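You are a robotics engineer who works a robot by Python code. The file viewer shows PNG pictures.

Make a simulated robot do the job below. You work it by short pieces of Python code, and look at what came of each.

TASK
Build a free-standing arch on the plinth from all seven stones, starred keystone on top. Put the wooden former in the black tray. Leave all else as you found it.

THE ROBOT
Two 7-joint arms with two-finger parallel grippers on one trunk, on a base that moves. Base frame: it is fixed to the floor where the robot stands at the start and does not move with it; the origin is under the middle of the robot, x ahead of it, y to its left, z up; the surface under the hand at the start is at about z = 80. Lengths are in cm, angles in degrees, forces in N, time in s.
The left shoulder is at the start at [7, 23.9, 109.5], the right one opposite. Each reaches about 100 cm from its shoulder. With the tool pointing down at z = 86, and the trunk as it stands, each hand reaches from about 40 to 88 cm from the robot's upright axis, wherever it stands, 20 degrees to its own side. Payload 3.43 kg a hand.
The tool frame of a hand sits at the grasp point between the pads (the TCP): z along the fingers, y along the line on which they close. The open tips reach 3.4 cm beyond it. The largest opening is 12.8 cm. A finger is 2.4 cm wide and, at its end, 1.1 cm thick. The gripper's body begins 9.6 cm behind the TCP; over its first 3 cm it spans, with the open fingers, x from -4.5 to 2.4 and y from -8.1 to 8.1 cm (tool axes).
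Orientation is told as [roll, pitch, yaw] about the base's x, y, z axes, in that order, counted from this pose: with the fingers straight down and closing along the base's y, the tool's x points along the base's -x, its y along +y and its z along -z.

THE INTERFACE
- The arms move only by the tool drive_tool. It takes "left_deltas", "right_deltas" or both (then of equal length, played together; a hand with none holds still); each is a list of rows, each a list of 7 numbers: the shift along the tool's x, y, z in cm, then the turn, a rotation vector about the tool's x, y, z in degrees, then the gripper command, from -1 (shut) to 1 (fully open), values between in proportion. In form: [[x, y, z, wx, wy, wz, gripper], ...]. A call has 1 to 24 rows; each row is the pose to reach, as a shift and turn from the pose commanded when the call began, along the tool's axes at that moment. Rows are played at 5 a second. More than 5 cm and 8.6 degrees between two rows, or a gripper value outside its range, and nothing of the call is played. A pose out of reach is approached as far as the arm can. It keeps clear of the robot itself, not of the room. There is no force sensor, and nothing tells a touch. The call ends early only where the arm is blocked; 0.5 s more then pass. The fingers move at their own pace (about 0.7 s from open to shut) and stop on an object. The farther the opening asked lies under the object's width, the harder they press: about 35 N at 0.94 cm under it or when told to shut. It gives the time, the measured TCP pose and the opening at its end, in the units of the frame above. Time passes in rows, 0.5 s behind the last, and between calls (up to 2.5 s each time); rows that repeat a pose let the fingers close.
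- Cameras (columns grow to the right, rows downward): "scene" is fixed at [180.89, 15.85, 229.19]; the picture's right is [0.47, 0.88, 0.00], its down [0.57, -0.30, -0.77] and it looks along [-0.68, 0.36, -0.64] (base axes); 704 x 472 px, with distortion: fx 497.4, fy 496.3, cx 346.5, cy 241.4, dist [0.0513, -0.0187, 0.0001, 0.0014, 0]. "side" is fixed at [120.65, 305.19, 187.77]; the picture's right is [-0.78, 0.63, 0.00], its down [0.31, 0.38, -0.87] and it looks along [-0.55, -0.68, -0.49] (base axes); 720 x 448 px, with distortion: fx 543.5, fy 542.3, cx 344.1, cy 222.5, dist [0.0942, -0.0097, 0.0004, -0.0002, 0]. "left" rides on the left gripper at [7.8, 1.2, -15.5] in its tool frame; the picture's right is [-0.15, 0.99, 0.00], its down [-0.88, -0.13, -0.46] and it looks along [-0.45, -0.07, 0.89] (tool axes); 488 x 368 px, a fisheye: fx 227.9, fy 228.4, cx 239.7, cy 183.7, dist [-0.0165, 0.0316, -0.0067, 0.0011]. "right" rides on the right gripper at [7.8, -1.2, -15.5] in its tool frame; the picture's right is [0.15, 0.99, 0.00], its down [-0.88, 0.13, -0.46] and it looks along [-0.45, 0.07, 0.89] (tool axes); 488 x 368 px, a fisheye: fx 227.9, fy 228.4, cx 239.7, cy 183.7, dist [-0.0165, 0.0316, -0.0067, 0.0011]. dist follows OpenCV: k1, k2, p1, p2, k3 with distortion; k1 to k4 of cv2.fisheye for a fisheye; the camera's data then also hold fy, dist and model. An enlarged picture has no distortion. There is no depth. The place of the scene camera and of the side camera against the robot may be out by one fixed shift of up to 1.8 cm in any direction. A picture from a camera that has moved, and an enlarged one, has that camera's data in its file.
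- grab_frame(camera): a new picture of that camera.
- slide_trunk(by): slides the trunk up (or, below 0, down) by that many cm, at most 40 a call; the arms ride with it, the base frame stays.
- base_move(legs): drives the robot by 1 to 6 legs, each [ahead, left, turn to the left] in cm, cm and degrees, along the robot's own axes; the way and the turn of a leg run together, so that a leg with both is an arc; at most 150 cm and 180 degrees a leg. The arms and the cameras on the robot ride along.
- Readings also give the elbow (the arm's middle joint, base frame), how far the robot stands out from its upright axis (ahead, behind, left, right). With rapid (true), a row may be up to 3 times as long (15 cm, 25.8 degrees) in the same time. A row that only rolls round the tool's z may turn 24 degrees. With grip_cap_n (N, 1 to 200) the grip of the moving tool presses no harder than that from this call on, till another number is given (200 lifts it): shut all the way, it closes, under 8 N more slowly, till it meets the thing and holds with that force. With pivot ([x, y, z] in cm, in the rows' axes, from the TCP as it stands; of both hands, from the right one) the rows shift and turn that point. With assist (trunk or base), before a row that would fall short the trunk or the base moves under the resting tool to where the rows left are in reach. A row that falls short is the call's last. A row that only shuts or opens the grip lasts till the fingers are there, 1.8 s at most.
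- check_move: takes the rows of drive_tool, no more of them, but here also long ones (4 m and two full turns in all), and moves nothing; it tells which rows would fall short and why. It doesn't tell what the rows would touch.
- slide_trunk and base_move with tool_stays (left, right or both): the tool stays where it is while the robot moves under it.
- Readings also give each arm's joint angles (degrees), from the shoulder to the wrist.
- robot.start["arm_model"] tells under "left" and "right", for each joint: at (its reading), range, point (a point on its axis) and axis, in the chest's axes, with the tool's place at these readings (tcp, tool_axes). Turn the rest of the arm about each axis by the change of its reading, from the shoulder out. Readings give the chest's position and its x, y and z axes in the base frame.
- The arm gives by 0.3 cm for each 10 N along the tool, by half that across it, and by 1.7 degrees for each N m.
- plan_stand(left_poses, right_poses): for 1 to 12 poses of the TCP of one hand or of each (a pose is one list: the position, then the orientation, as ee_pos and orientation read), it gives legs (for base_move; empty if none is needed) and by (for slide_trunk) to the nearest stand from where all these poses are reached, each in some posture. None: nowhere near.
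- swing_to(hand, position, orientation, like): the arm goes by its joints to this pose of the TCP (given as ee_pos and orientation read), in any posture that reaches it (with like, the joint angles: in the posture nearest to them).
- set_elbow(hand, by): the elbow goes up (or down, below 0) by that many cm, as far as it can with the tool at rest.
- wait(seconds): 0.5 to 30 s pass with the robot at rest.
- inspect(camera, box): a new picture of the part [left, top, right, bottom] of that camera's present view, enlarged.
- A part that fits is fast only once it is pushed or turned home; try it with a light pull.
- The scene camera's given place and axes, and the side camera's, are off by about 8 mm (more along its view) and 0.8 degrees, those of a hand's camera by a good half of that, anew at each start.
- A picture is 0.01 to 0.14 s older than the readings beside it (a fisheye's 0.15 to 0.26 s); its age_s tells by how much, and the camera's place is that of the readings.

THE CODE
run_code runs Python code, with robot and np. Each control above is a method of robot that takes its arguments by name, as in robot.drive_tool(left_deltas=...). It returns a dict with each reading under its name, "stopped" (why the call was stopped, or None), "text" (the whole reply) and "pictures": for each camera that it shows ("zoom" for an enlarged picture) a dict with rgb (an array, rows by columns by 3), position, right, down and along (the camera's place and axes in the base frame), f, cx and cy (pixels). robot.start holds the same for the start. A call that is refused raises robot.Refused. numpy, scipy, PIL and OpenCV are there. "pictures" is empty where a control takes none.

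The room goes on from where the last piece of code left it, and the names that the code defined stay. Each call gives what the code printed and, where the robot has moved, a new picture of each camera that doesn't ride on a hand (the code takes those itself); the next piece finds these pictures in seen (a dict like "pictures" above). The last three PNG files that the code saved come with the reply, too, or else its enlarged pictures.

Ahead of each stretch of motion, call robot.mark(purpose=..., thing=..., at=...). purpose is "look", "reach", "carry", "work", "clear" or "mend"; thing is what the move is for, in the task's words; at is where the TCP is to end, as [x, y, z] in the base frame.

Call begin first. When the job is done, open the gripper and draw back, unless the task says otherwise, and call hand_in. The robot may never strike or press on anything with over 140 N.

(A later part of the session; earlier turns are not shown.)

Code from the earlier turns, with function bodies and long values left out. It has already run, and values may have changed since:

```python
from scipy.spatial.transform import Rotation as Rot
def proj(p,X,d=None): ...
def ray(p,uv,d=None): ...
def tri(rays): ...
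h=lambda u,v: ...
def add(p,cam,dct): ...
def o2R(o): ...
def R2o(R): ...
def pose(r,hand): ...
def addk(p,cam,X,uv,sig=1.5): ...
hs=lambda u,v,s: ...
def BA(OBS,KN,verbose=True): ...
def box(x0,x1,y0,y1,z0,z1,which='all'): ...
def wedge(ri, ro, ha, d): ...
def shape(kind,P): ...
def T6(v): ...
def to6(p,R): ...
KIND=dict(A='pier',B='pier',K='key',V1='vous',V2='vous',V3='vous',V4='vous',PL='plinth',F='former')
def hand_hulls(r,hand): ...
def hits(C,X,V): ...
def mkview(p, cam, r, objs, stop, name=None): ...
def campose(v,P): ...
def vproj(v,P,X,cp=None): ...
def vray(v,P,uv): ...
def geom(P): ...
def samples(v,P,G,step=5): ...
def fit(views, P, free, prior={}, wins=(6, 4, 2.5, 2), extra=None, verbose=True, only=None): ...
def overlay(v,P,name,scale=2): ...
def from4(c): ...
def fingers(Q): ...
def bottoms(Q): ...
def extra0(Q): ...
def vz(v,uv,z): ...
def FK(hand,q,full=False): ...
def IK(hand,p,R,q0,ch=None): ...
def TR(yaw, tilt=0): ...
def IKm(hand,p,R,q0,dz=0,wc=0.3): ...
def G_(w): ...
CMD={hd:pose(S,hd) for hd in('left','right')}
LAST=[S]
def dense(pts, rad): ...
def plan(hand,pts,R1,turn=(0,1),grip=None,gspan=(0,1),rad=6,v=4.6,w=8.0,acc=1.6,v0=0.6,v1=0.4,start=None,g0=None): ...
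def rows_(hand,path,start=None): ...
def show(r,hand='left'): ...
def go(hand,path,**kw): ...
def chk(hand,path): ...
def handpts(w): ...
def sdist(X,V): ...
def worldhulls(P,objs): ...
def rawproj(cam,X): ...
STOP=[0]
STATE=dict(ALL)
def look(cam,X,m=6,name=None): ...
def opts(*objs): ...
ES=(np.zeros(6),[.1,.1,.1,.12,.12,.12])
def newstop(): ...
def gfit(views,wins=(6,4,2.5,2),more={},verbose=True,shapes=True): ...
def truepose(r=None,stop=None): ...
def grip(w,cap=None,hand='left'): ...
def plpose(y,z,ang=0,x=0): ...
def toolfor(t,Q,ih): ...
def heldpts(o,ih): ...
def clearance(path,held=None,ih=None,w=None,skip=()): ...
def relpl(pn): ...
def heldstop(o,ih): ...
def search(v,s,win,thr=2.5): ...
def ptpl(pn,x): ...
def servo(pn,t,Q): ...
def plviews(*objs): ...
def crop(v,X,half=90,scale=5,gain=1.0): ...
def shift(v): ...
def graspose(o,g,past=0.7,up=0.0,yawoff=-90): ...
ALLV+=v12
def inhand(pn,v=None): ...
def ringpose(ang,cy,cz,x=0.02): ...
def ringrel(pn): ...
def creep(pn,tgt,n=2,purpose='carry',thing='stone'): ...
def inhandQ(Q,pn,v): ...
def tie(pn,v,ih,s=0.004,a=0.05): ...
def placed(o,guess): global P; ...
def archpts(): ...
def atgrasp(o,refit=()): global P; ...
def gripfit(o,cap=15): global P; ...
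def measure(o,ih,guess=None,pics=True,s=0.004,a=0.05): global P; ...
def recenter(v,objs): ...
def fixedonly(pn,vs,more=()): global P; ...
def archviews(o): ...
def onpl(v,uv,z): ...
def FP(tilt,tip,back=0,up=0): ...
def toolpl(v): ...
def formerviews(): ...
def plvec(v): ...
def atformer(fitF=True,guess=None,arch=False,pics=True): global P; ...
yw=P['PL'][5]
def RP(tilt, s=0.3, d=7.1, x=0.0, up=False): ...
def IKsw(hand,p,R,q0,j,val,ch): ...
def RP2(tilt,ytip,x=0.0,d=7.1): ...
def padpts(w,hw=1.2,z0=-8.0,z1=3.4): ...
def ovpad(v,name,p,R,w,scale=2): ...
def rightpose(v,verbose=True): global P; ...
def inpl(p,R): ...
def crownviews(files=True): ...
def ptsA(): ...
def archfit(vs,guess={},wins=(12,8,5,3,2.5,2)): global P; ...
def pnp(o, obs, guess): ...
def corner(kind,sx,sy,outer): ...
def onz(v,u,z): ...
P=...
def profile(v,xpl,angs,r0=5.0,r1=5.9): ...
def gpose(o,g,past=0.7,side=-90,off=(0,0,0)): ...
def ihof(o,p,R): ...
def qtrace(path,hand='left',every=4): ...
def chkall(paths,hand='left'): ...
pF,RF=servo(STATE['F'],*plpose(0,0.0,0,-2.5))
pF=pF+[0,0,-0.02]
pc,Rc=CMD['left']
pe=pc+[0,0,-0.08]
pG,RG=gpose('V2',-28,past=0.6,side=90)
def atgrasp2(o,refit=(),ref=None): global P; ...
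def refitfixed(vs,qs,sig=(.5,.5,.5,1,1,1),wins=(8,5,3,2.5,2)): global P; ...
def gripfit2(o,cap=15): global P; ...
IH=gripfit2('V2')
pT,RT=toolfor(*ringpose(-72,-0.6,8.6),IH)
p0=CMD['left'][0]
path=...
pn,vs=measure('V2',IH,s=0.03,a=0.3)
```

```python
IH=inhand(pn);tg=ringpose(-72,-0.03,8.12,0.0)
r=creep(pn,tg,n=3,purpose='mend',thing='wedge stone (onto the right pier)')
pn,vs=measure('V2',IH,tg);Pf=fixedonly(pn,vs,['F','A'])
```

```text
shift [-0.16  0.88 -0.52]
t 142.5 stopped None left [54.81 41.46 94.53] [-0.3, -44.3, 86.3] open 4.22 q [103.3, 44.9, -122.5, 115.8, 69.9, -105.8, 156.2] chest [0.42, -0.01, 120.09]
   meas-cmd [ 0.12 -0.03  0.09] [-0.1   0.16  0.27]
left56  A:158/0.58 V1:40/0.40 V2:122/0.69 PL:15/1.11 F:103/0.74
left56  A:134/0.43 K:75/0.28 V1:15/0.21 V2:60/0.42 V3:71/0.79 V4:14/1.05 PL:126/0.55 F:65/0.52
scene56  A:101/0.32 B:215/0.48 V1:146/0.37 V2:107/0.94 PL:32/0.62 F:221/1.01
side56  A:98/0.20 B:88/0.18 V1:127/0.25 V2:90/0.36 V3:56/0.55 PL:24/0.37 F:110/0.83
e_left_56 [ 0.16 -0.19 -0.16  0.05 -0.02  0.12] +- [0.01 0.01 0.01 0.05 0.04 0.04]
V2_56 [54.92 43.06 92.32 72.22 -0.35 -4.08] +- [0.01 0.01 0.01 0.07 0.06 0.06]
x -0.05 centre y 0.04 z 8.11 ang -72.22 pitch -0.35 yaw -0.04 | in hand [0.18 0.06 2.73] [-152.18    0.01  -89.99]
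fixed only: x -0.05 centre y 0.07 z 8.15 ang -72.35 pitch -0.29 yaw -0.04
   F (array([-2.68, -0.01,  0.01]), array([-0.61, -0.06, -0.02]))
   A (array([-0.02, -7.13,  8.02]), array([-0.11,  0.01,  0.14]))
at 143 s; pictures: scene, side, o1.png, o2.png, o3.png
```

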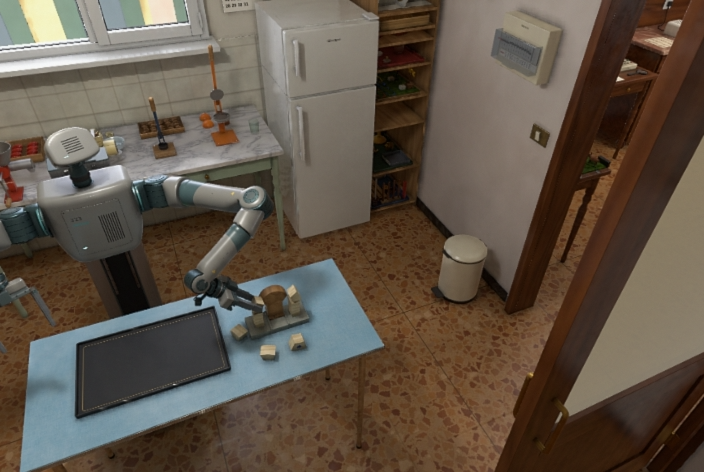

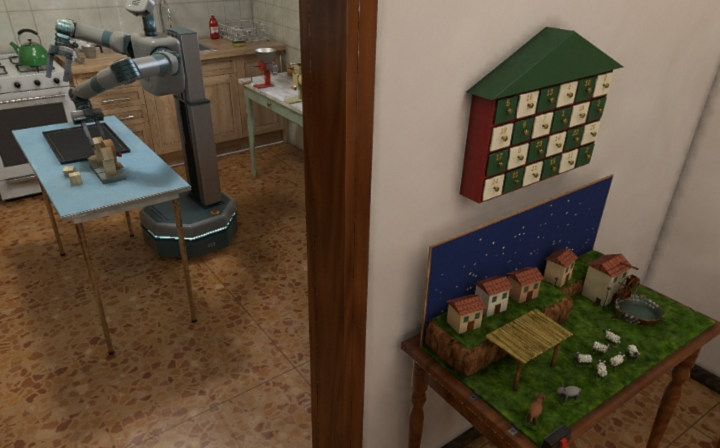

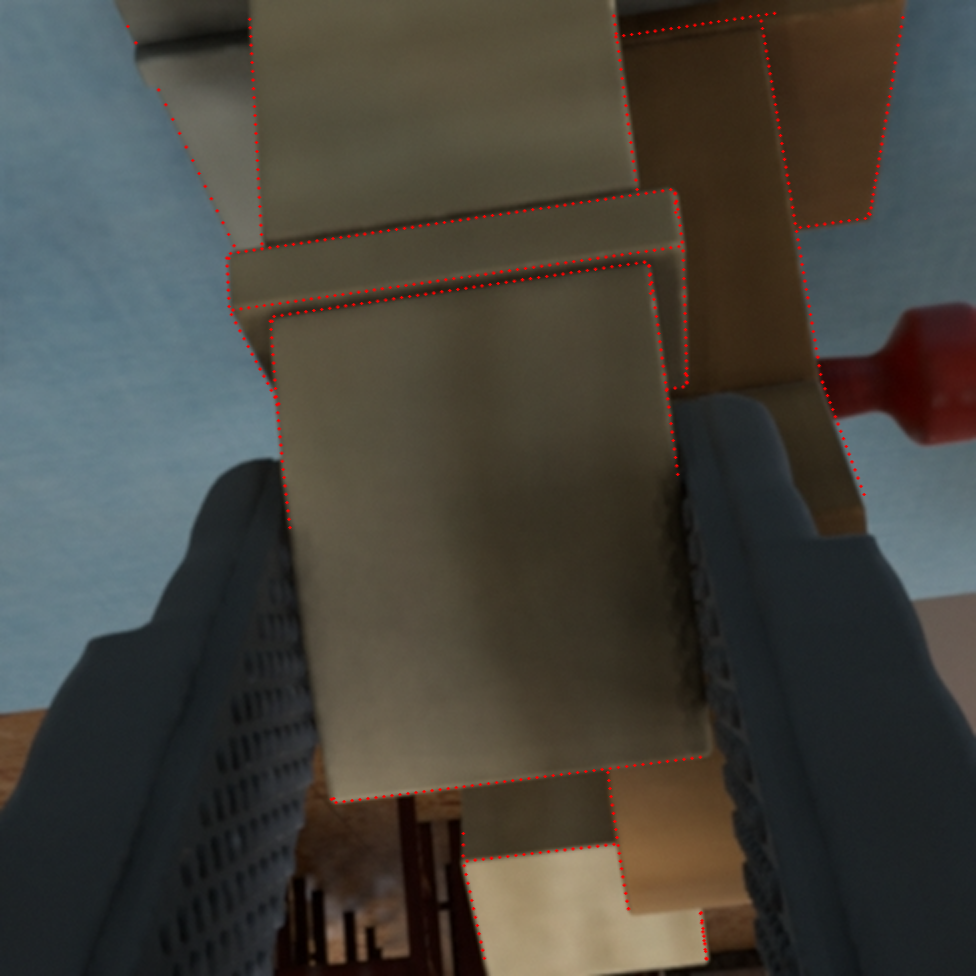

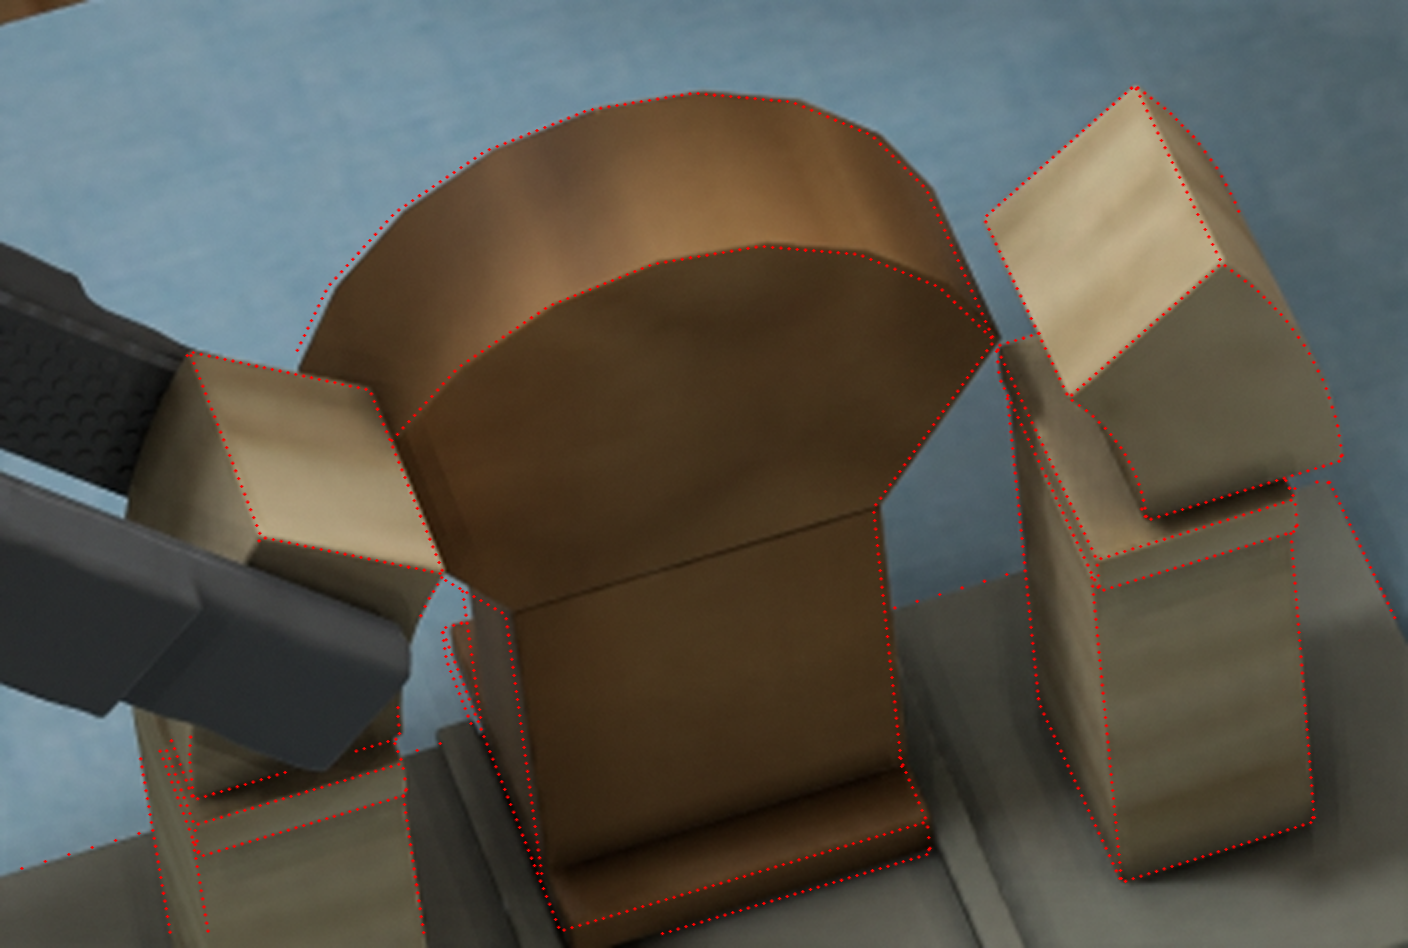

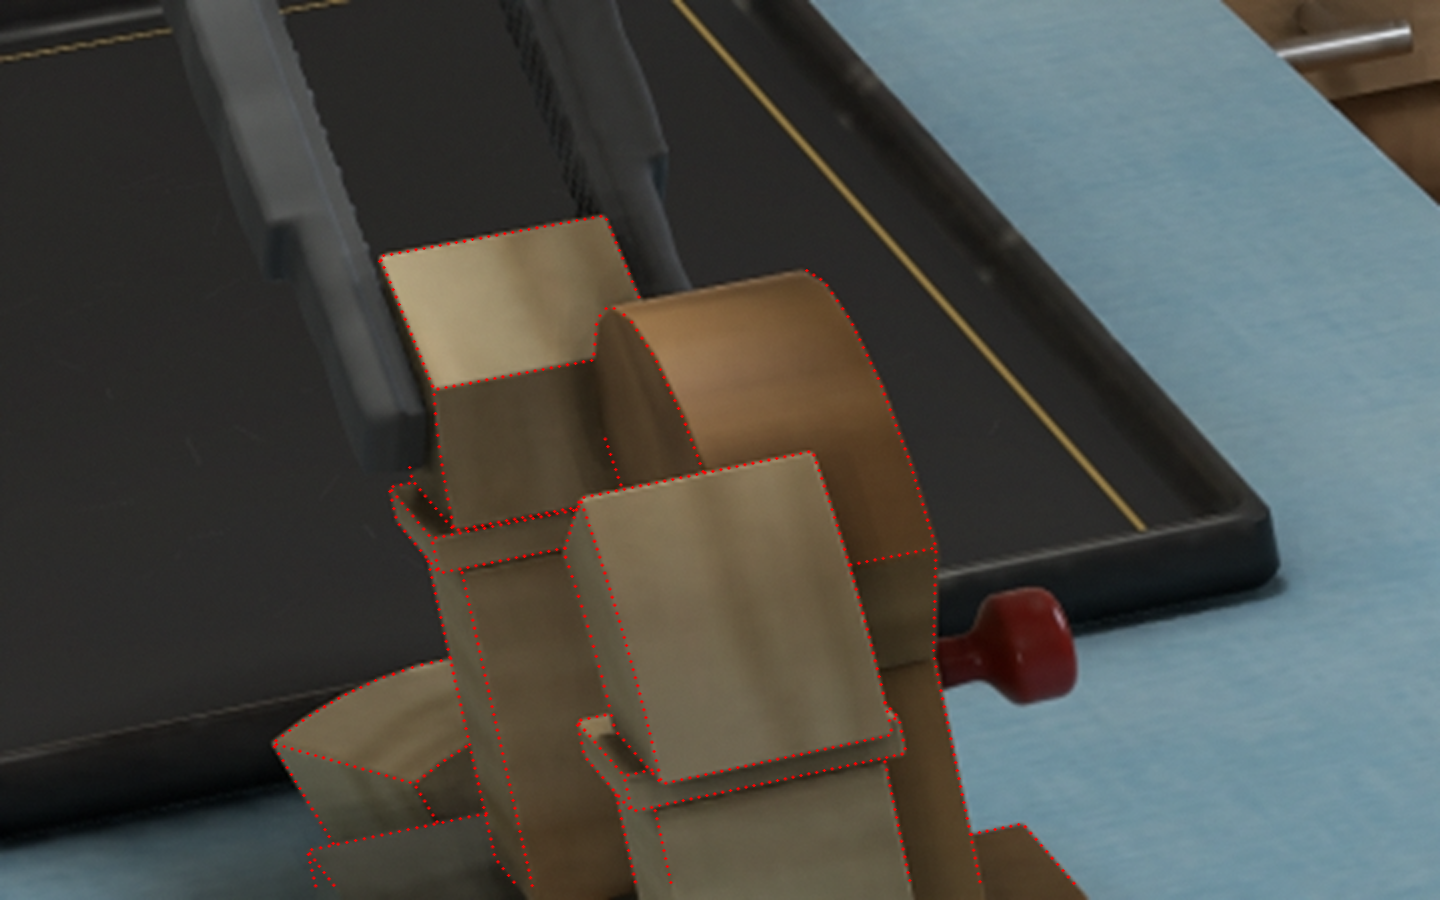

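```python
P[STATE['F']]=to6(*plpose(-0.01,0,0,-2.68))
tg=ringpose(-72,-0.06,8.05,-0.02)
r=creep(pn,tg,n=1,purpose='mend',thing='wedge stone (onto the right pier)')
pn,vs=measure('V2',IH,tg);Pf=fixedonly(pn,vs,['F','A'])
```

```text
shift [ 0.04 -0.08 -0.03]
t 143.2 stopped None left [54.79 41.29 94.45] [-0.1, -44.0, 86.0] open 4.22 q [103.2, 44.9, -122.3, 115.5, 70.3, -105.6, 155.8] chest [0.41, 0.01, 120.09]
   meas-cmd [ 0.06 -0.12  0.04] [-0.2  -0.04  0.07]
left57  A:159/0.41 V1:47/0.27 V2:119/0.52 PL:15/0.64 F:94/0.80
left57  A:134/0.34 K:76/0.38 V1:17/0.25 V2:61/0.54 V3:67/0.85 V4:11/1.00 PL:122/0.63 F:64/0.59
scene57  A:102/0.32 B:217/0.48 V1:146/0.39 V2:109/0.39 PL:32/0.54 F:335/0.78
side57  A:97/0.21 B:89/0.20 V1:127/0.26 V2:91/0.27 V3:55/0.53 PL:24/0.30 F:108/0.36
e_left_57 [ 0.05 -0.15  0.01  0.35 -0.01  0.13] +- [0.01 0.01 0.01 0.04 0.04 0.03]
V2_57 [54.94 43.07 92.33 72.14 -0.11 -4.  ] +- [0.   0.01 0.01 0.06 0.06 0.06]
x -0.03 centre y 0.04 z 8.10 ang -72.14 pitch -0.11 yaw 0.05 | in hand [0.19 0.06 2.73] [-152.19    0.01  -89.97]
fixed only: x -0.02 centre y 0.03 z 8.11 ang -72.22 pitch -0.10 yaw 0.07
   F (array([-2.67, -0.01,  0.  ]), array([-0.35, -0.04,  0.13]))
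   A (array([-0.02, -7.13,  8.02]), array([-0.08,  0.03,  0.14]))
at 143 s; pictures: scene, side, o1.png, o2.png, o3.png
```

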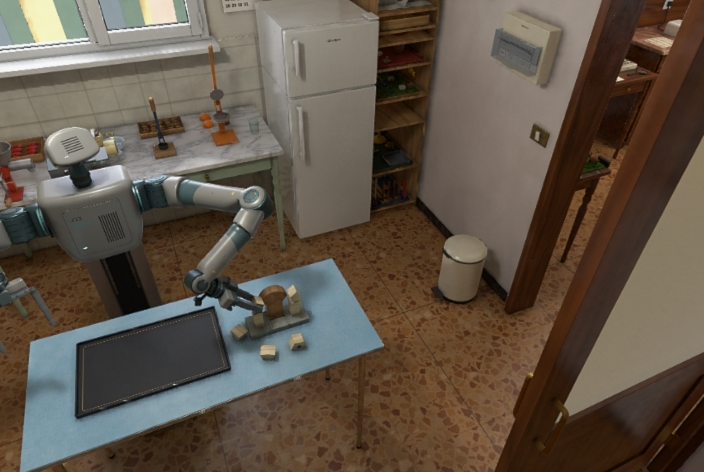

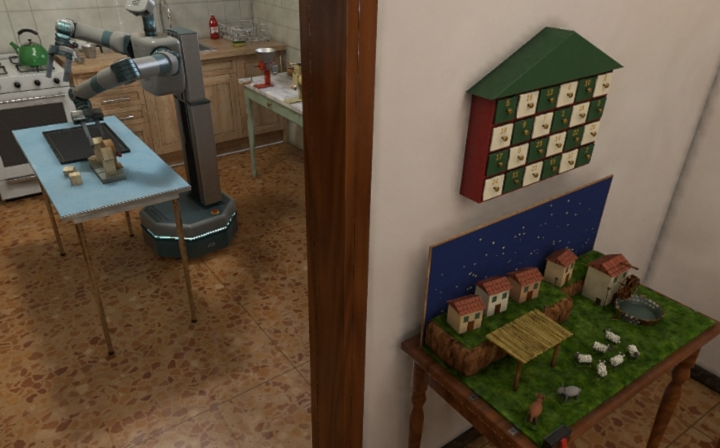

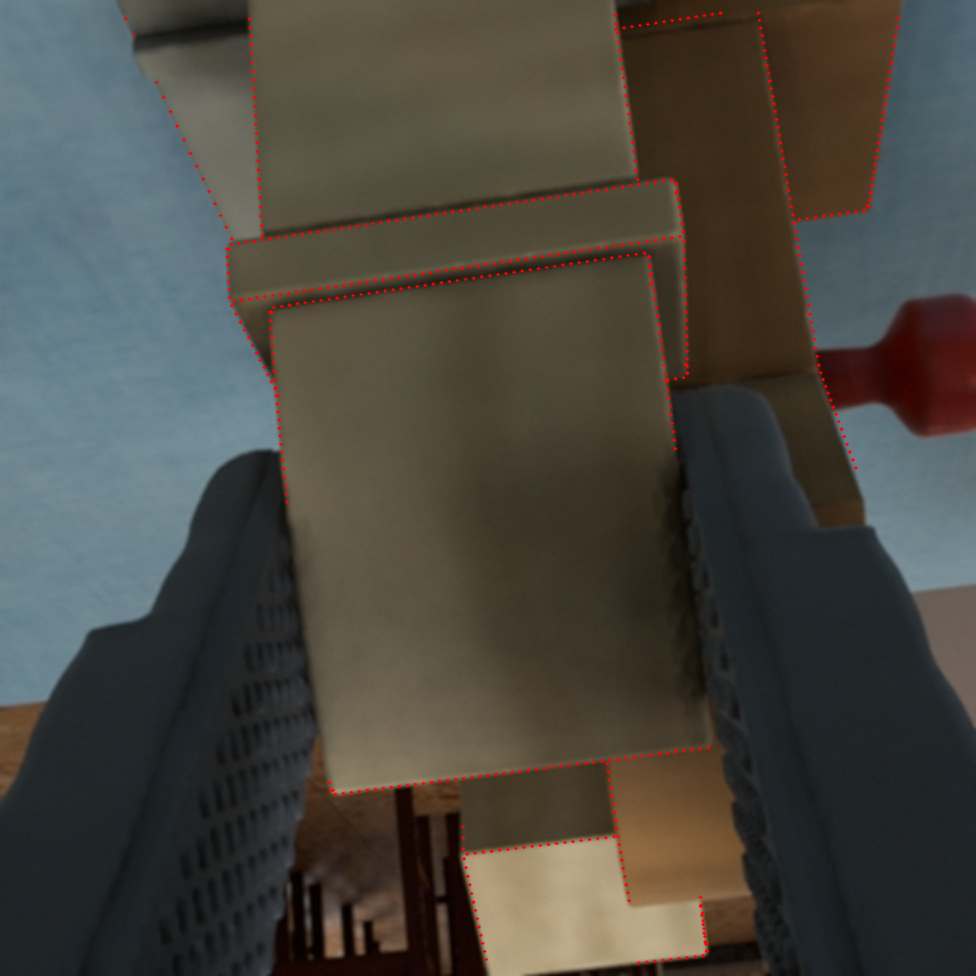

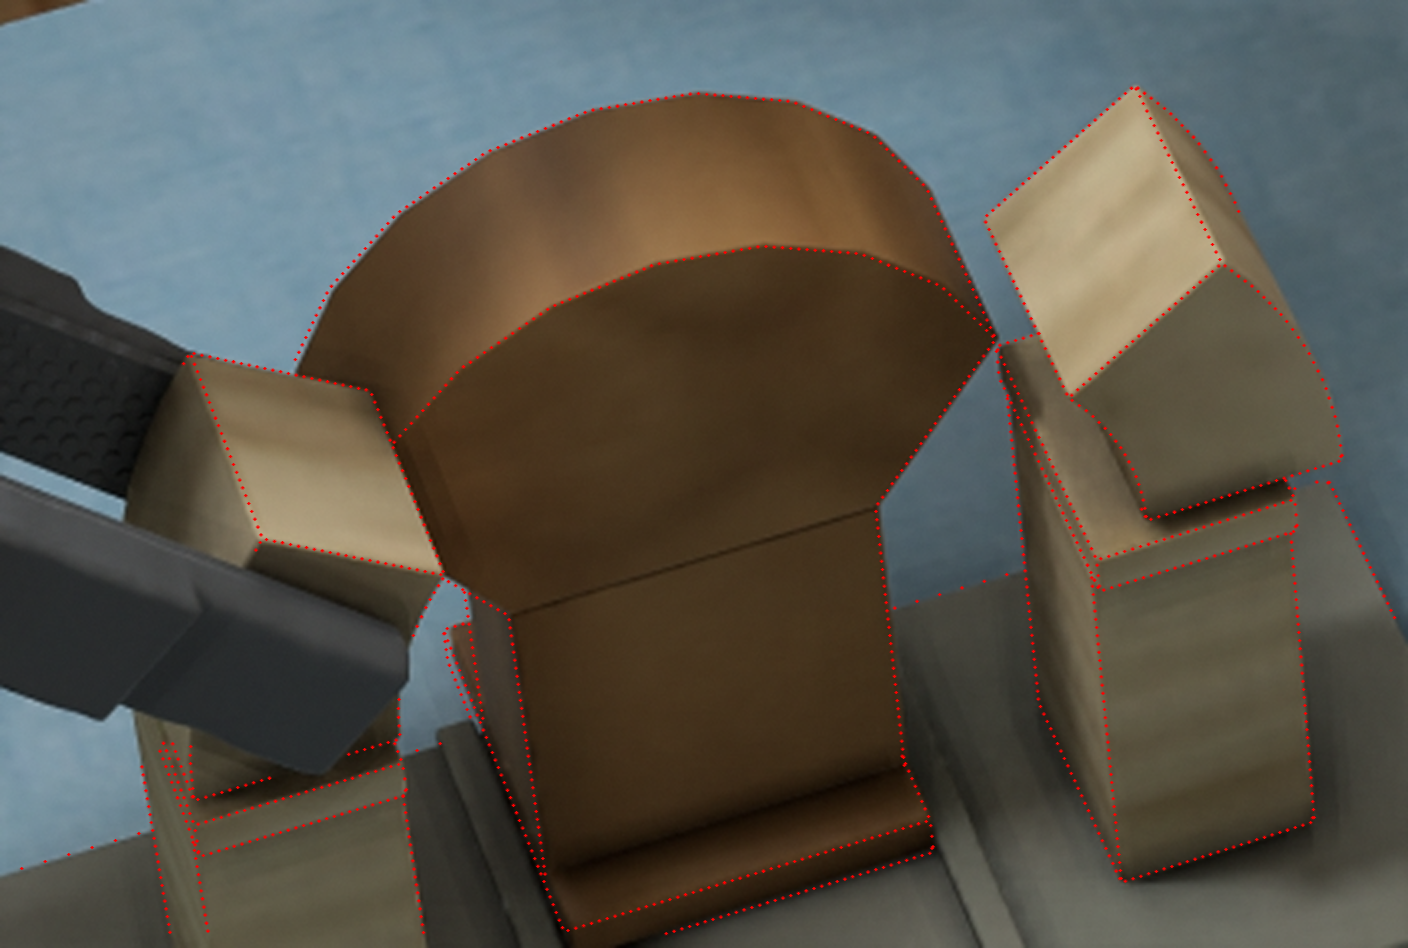

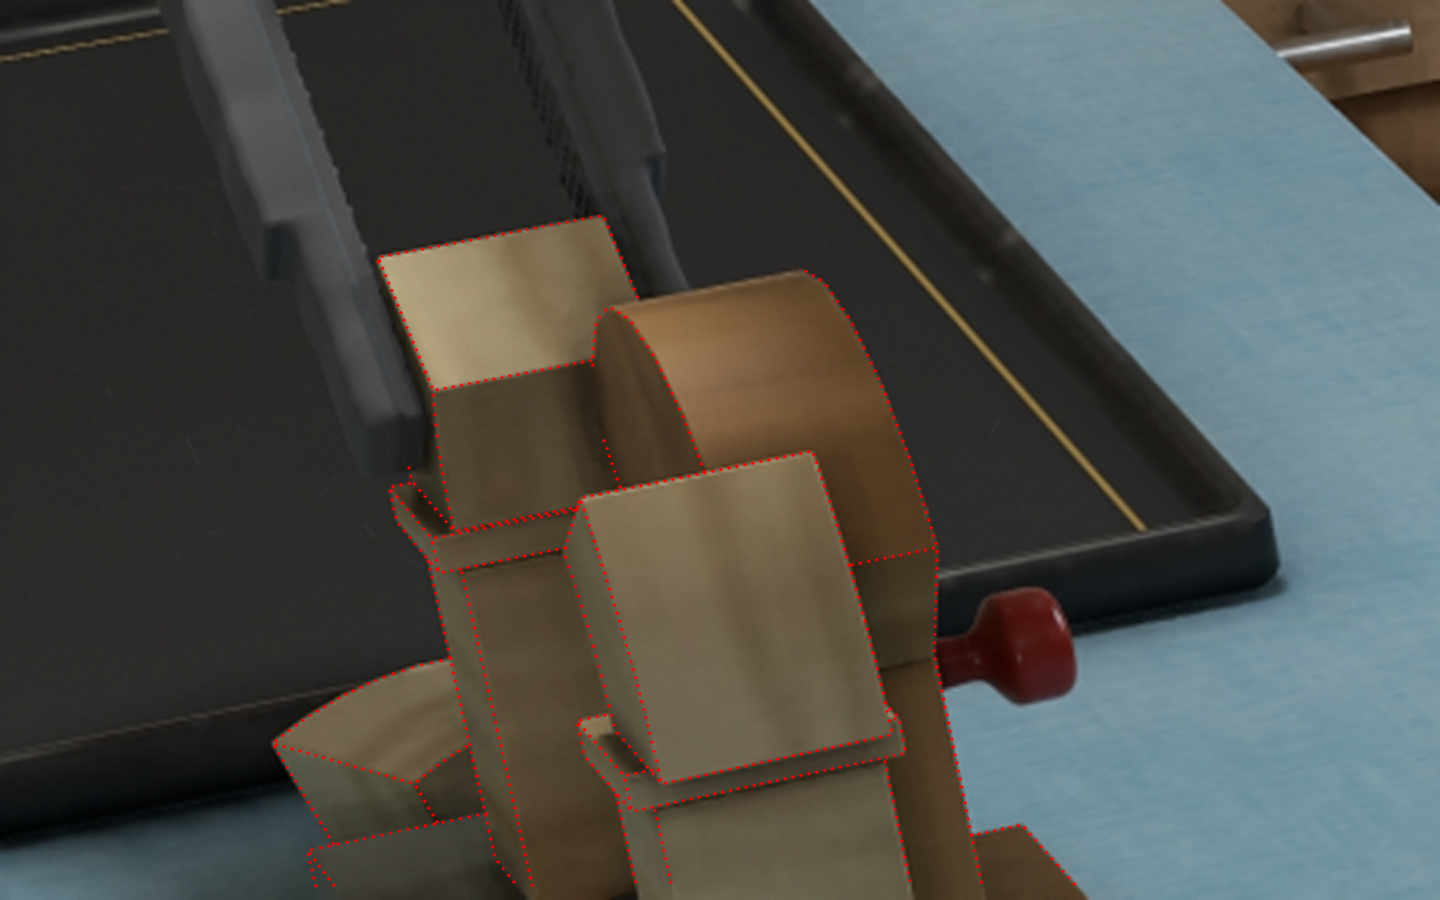

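```python
p,R=CMD['left'];pe=p+plvec([0,-0.04,-0.04])
robot.mark(purpose='mend',thing='wedge stone (onto the right pier)',at=[float(x) for x in pe])
r=go('left',[(pe,R,-1),(pe,R,G_(5.8))])
vs=placed('V2',ringpose(-72,-0.01,8.08,-0.02));Pf=fixedonly('V2_s',vs,['F','A']);P[STATE['F']]=Pf[STATE['F']]
tF,QF=T6(P[STATE['F']])
RG=TR(yw+90,0);pG=plpose(0.0,11.6+3.4,0,relpl(STATE['F'])[0][0])[0]
path=plan('left',[pe-R[:,2]*4.5+[0,0,1.0],plpose(-5,22,0,-1.5)[0],pG+[0,0,5.5],pG],RG,turn=(0.15,0.85),grip=G_(5.2),gspan=(0.3,0.6),rad=[2.5,4,2.5],v=3.0,acc=1.0,v0=0.5,v1=0.2)
clearance(path);chk('left',path)
```

```text
t 143.8 stopped None left [54.75 41.34 94.46] [0.0, -44.0, 85.9] open 5.78 q [103.1, 44.8, -122.2, 115.5, 70.3, -105.6, 155.9] chest [0.43, 0.01, 120.09]
   meas-cmd [ 0.02 -0.03  0.09] [-0.19  0.03  0.04]
left58  A:167/0.34 V1:39/0.19 V2:175/0.60 PL:15/0.94 F:89/0.36
left58  A:133/0.29 K:76/0.30 V1:15/0.33 V2:89/0.45 V3:69/0.80 V4:13/0.60 PL:124/0.45 F:61/0.49
scene58  A:76/0.42 B:215/0.45 V1:146/0.46 V2:109/0.25 PL:32/0.44 F:340/0.75
side58  A:96/0.23 B:89/0.22 V1:127/0.26 V2:106/0.26 V3:55/0.53 PL:24/0.25 F:108/0.34
e_left_58 [ 0.17 -0.14 -0.08  0.06  0.07  0.16] +- [0.01 0.01 0.01 0.04 0.04 0.03]
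V2_s [54.97 43.05 92.31 72.46  0.01 -3.88] +- [0.01 0.01 0.01 0.25 0.15 0.2 ]
x -0.00 centre y 0.03 z 8.12 ang -72.46 pitch 0.01 yaw 0.16
fixed only: x -0.01 centre y 0.02 z 8.11 ang -72.40 pitch -0.02 yaw 0.15
   F (array([-2.67, -0.01,  0.01]), array([-0.3 , -0.05,  0.11]))
   A (array([-0.02, -7.12,  8.02]), array([-0.11,  0.04,  0.12]))
12 rows V2:0.7/z91.8 V2:0.7/z93.3 V2:1.5/z95.7 V2:1.9/z97.5 V2:3.2/z98.8 V2:4.8/z99.7 F:4.7/z99.8 F:3.3/z98.6 F:1.3/z96.7 F:0.8/z95.1 F:0.8/z94.1 F:0.8/z93.6
12 rows: every row is in reach
at 144 s; pictures: scene, side, o1.png, o2.png
```

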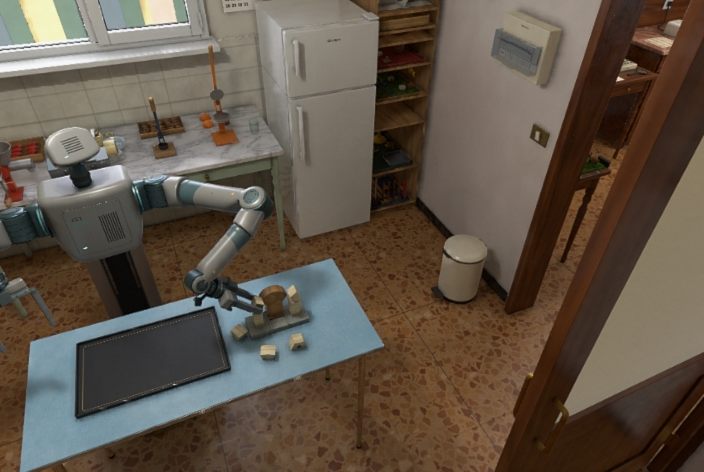

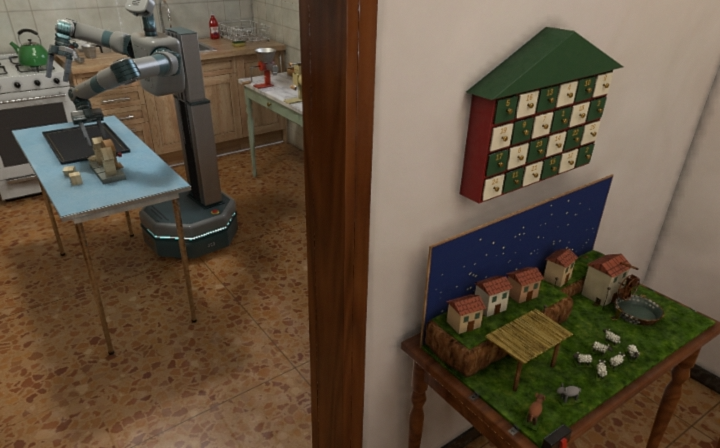

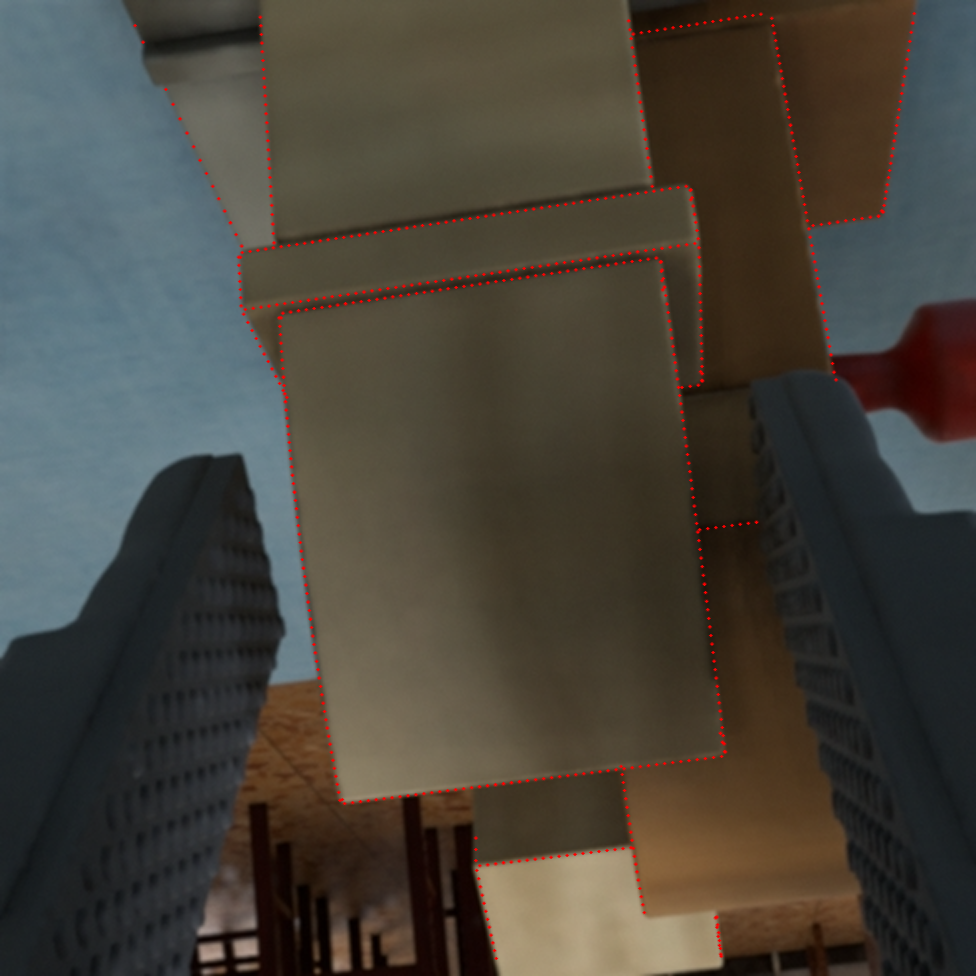

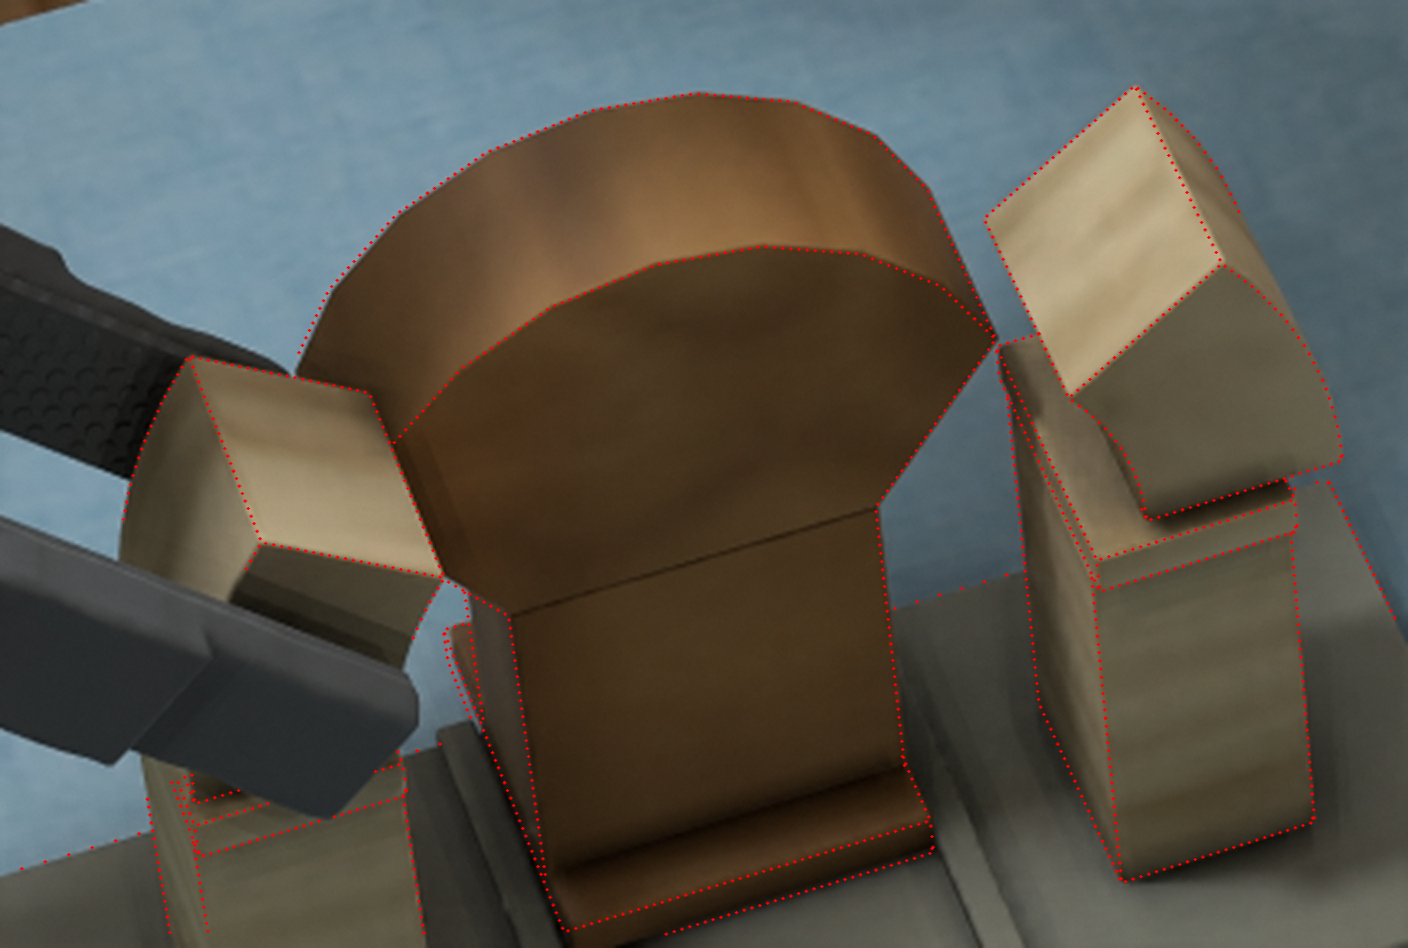

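```python
def fullviews():
    X=opts('A','B','F');X=np.r_[X[X[:,2]>82],archpts()]
    vs=[look('scene',X,m=2),look('side',X,m=2)]
    for v in vs: recenter(v,['PL','A','B'])
    return vs
vf=fullviews()
Pk=dict(P);Sk=dict(STATE)
refitfixed(vf,['F','V2','V1','A','B'],sig=(1,1,1,3,3,3),wins=(4,3,2.5,2))
overlay(vf[0],P,'o1.png')
```

```text
F (array([-2.69, -0.01, -0.01]), array([-0.33,  0.04,  0.2 ]))
   V2 x -0.01 centre y 0.02 z 8.12 ang -72.47 pitch -0.12 yaw 0.12
   V1 x 0.03 centre y 1.08 z 8.06 ang 71.83 pitch 0.06 yaw 0.66
   A (array([-0.01, -7.11,  8.03]), array([-0.04,  0.15, -0.38]))
   B (array([0.05, 7.18, 8.01]), array([0.14, 0.03, 0.52]))
at 144 s; pictures: o1.png
```

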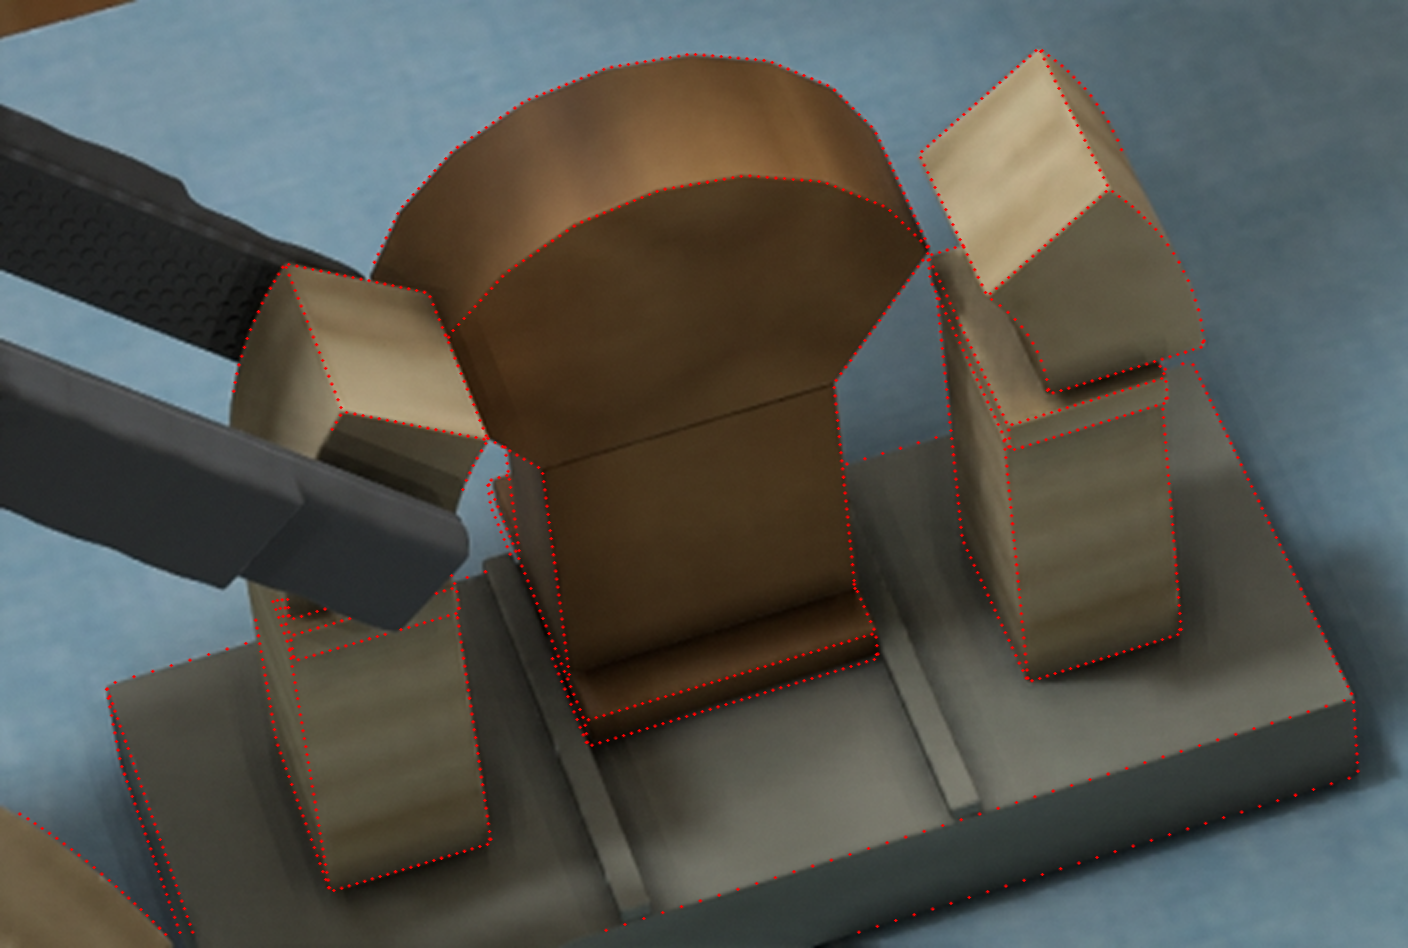

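```python
robot.mark(purpose='mend',thing='wooden former (slide it home)',at=[float(x) for x in pG])
r=go('left',path)
def topviews():
    X=opts('A','B','F');X=np.r_[X[X[:,2]>82],archpts()]
    vs=[look('left',archpts(),m=10),look('left',opts('F','PL','A','B')),look('scene',X,m=2),look('side',X,m=2)]
    for v in vs[2:]: recenter(v,['PL','A','B'])
    return vs
def attop(qs=(),guess={},sig=(1,1,1,2,2,2),ref=None,pics=True):
    global P
    k=newstop()
    for q in qs:
        pn='%s_t%d'%(q,STOP[0]);P[pn]=to6(*guess[q]) if q in guess else P[STATE[q]].copy();STATE[q]=pn
    vs=topviews();ALLV.extend(vs)
    P=fit(vs[:2],P,{k:range(6)},{k:ES},wins=(16,12,8,4,2.5),verbose=False,only=ref)
    if qs:
        fr={STATE[q]:range(6) for q in qs};pr={STATE[q]:(P[STATE[q]].copy(),list(sig)) for q in qs}
        P=fit(vs[2:],P,fr,pr,wins=(8,5,3,2.5,2),verbose=False)
        for q in qs: print('  fixed',q,ringrel(STATE[q]) if KIND[q] in('vous','key') else relpl(STATE[q]))
        P=fit(vs[:2],P,{k:range(6)},{k:ES},wins=(8,4,2.5,2),verbose=False)
    p,R=toolpl(vs[0]);print('tcp',p,'tip',p+3.4*R[:,2]+0.05*R[:,1],'y axis (deg)',np.degrees(R[:,1])[[1,2]],'lean',np.degrees(np.arctan2(-R[1,2],-R[2,2])))
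    if pics: overlay(vs[0],P,'o1.png');overlay(vs[2],P,'o2.png');overlay(vs[3],P,'o3.png')
    return vs
vs=attop()
```

```text
t 146.6 stopped None left [52.96 50.03 96.97] [0.0, 0.2, 86.0] open 5.25 q [106.2, 73.5, -108.7, 104.6, 93.6, -85.5, 116.2] chest [0.36, 0.05, 119.84]
   meas-cmd [ 0.18  0.01 -0.06] [-0.2   0.01  0.04]
tcp [-2.44  0.17 15.15] tip [-2.48  0.15 11.75] y axis (deg) [-0.1  -0.08] lean 0.24253362707251963
at 147 s; pictures: scene, side, o1.png, o2.png, o3.png
```

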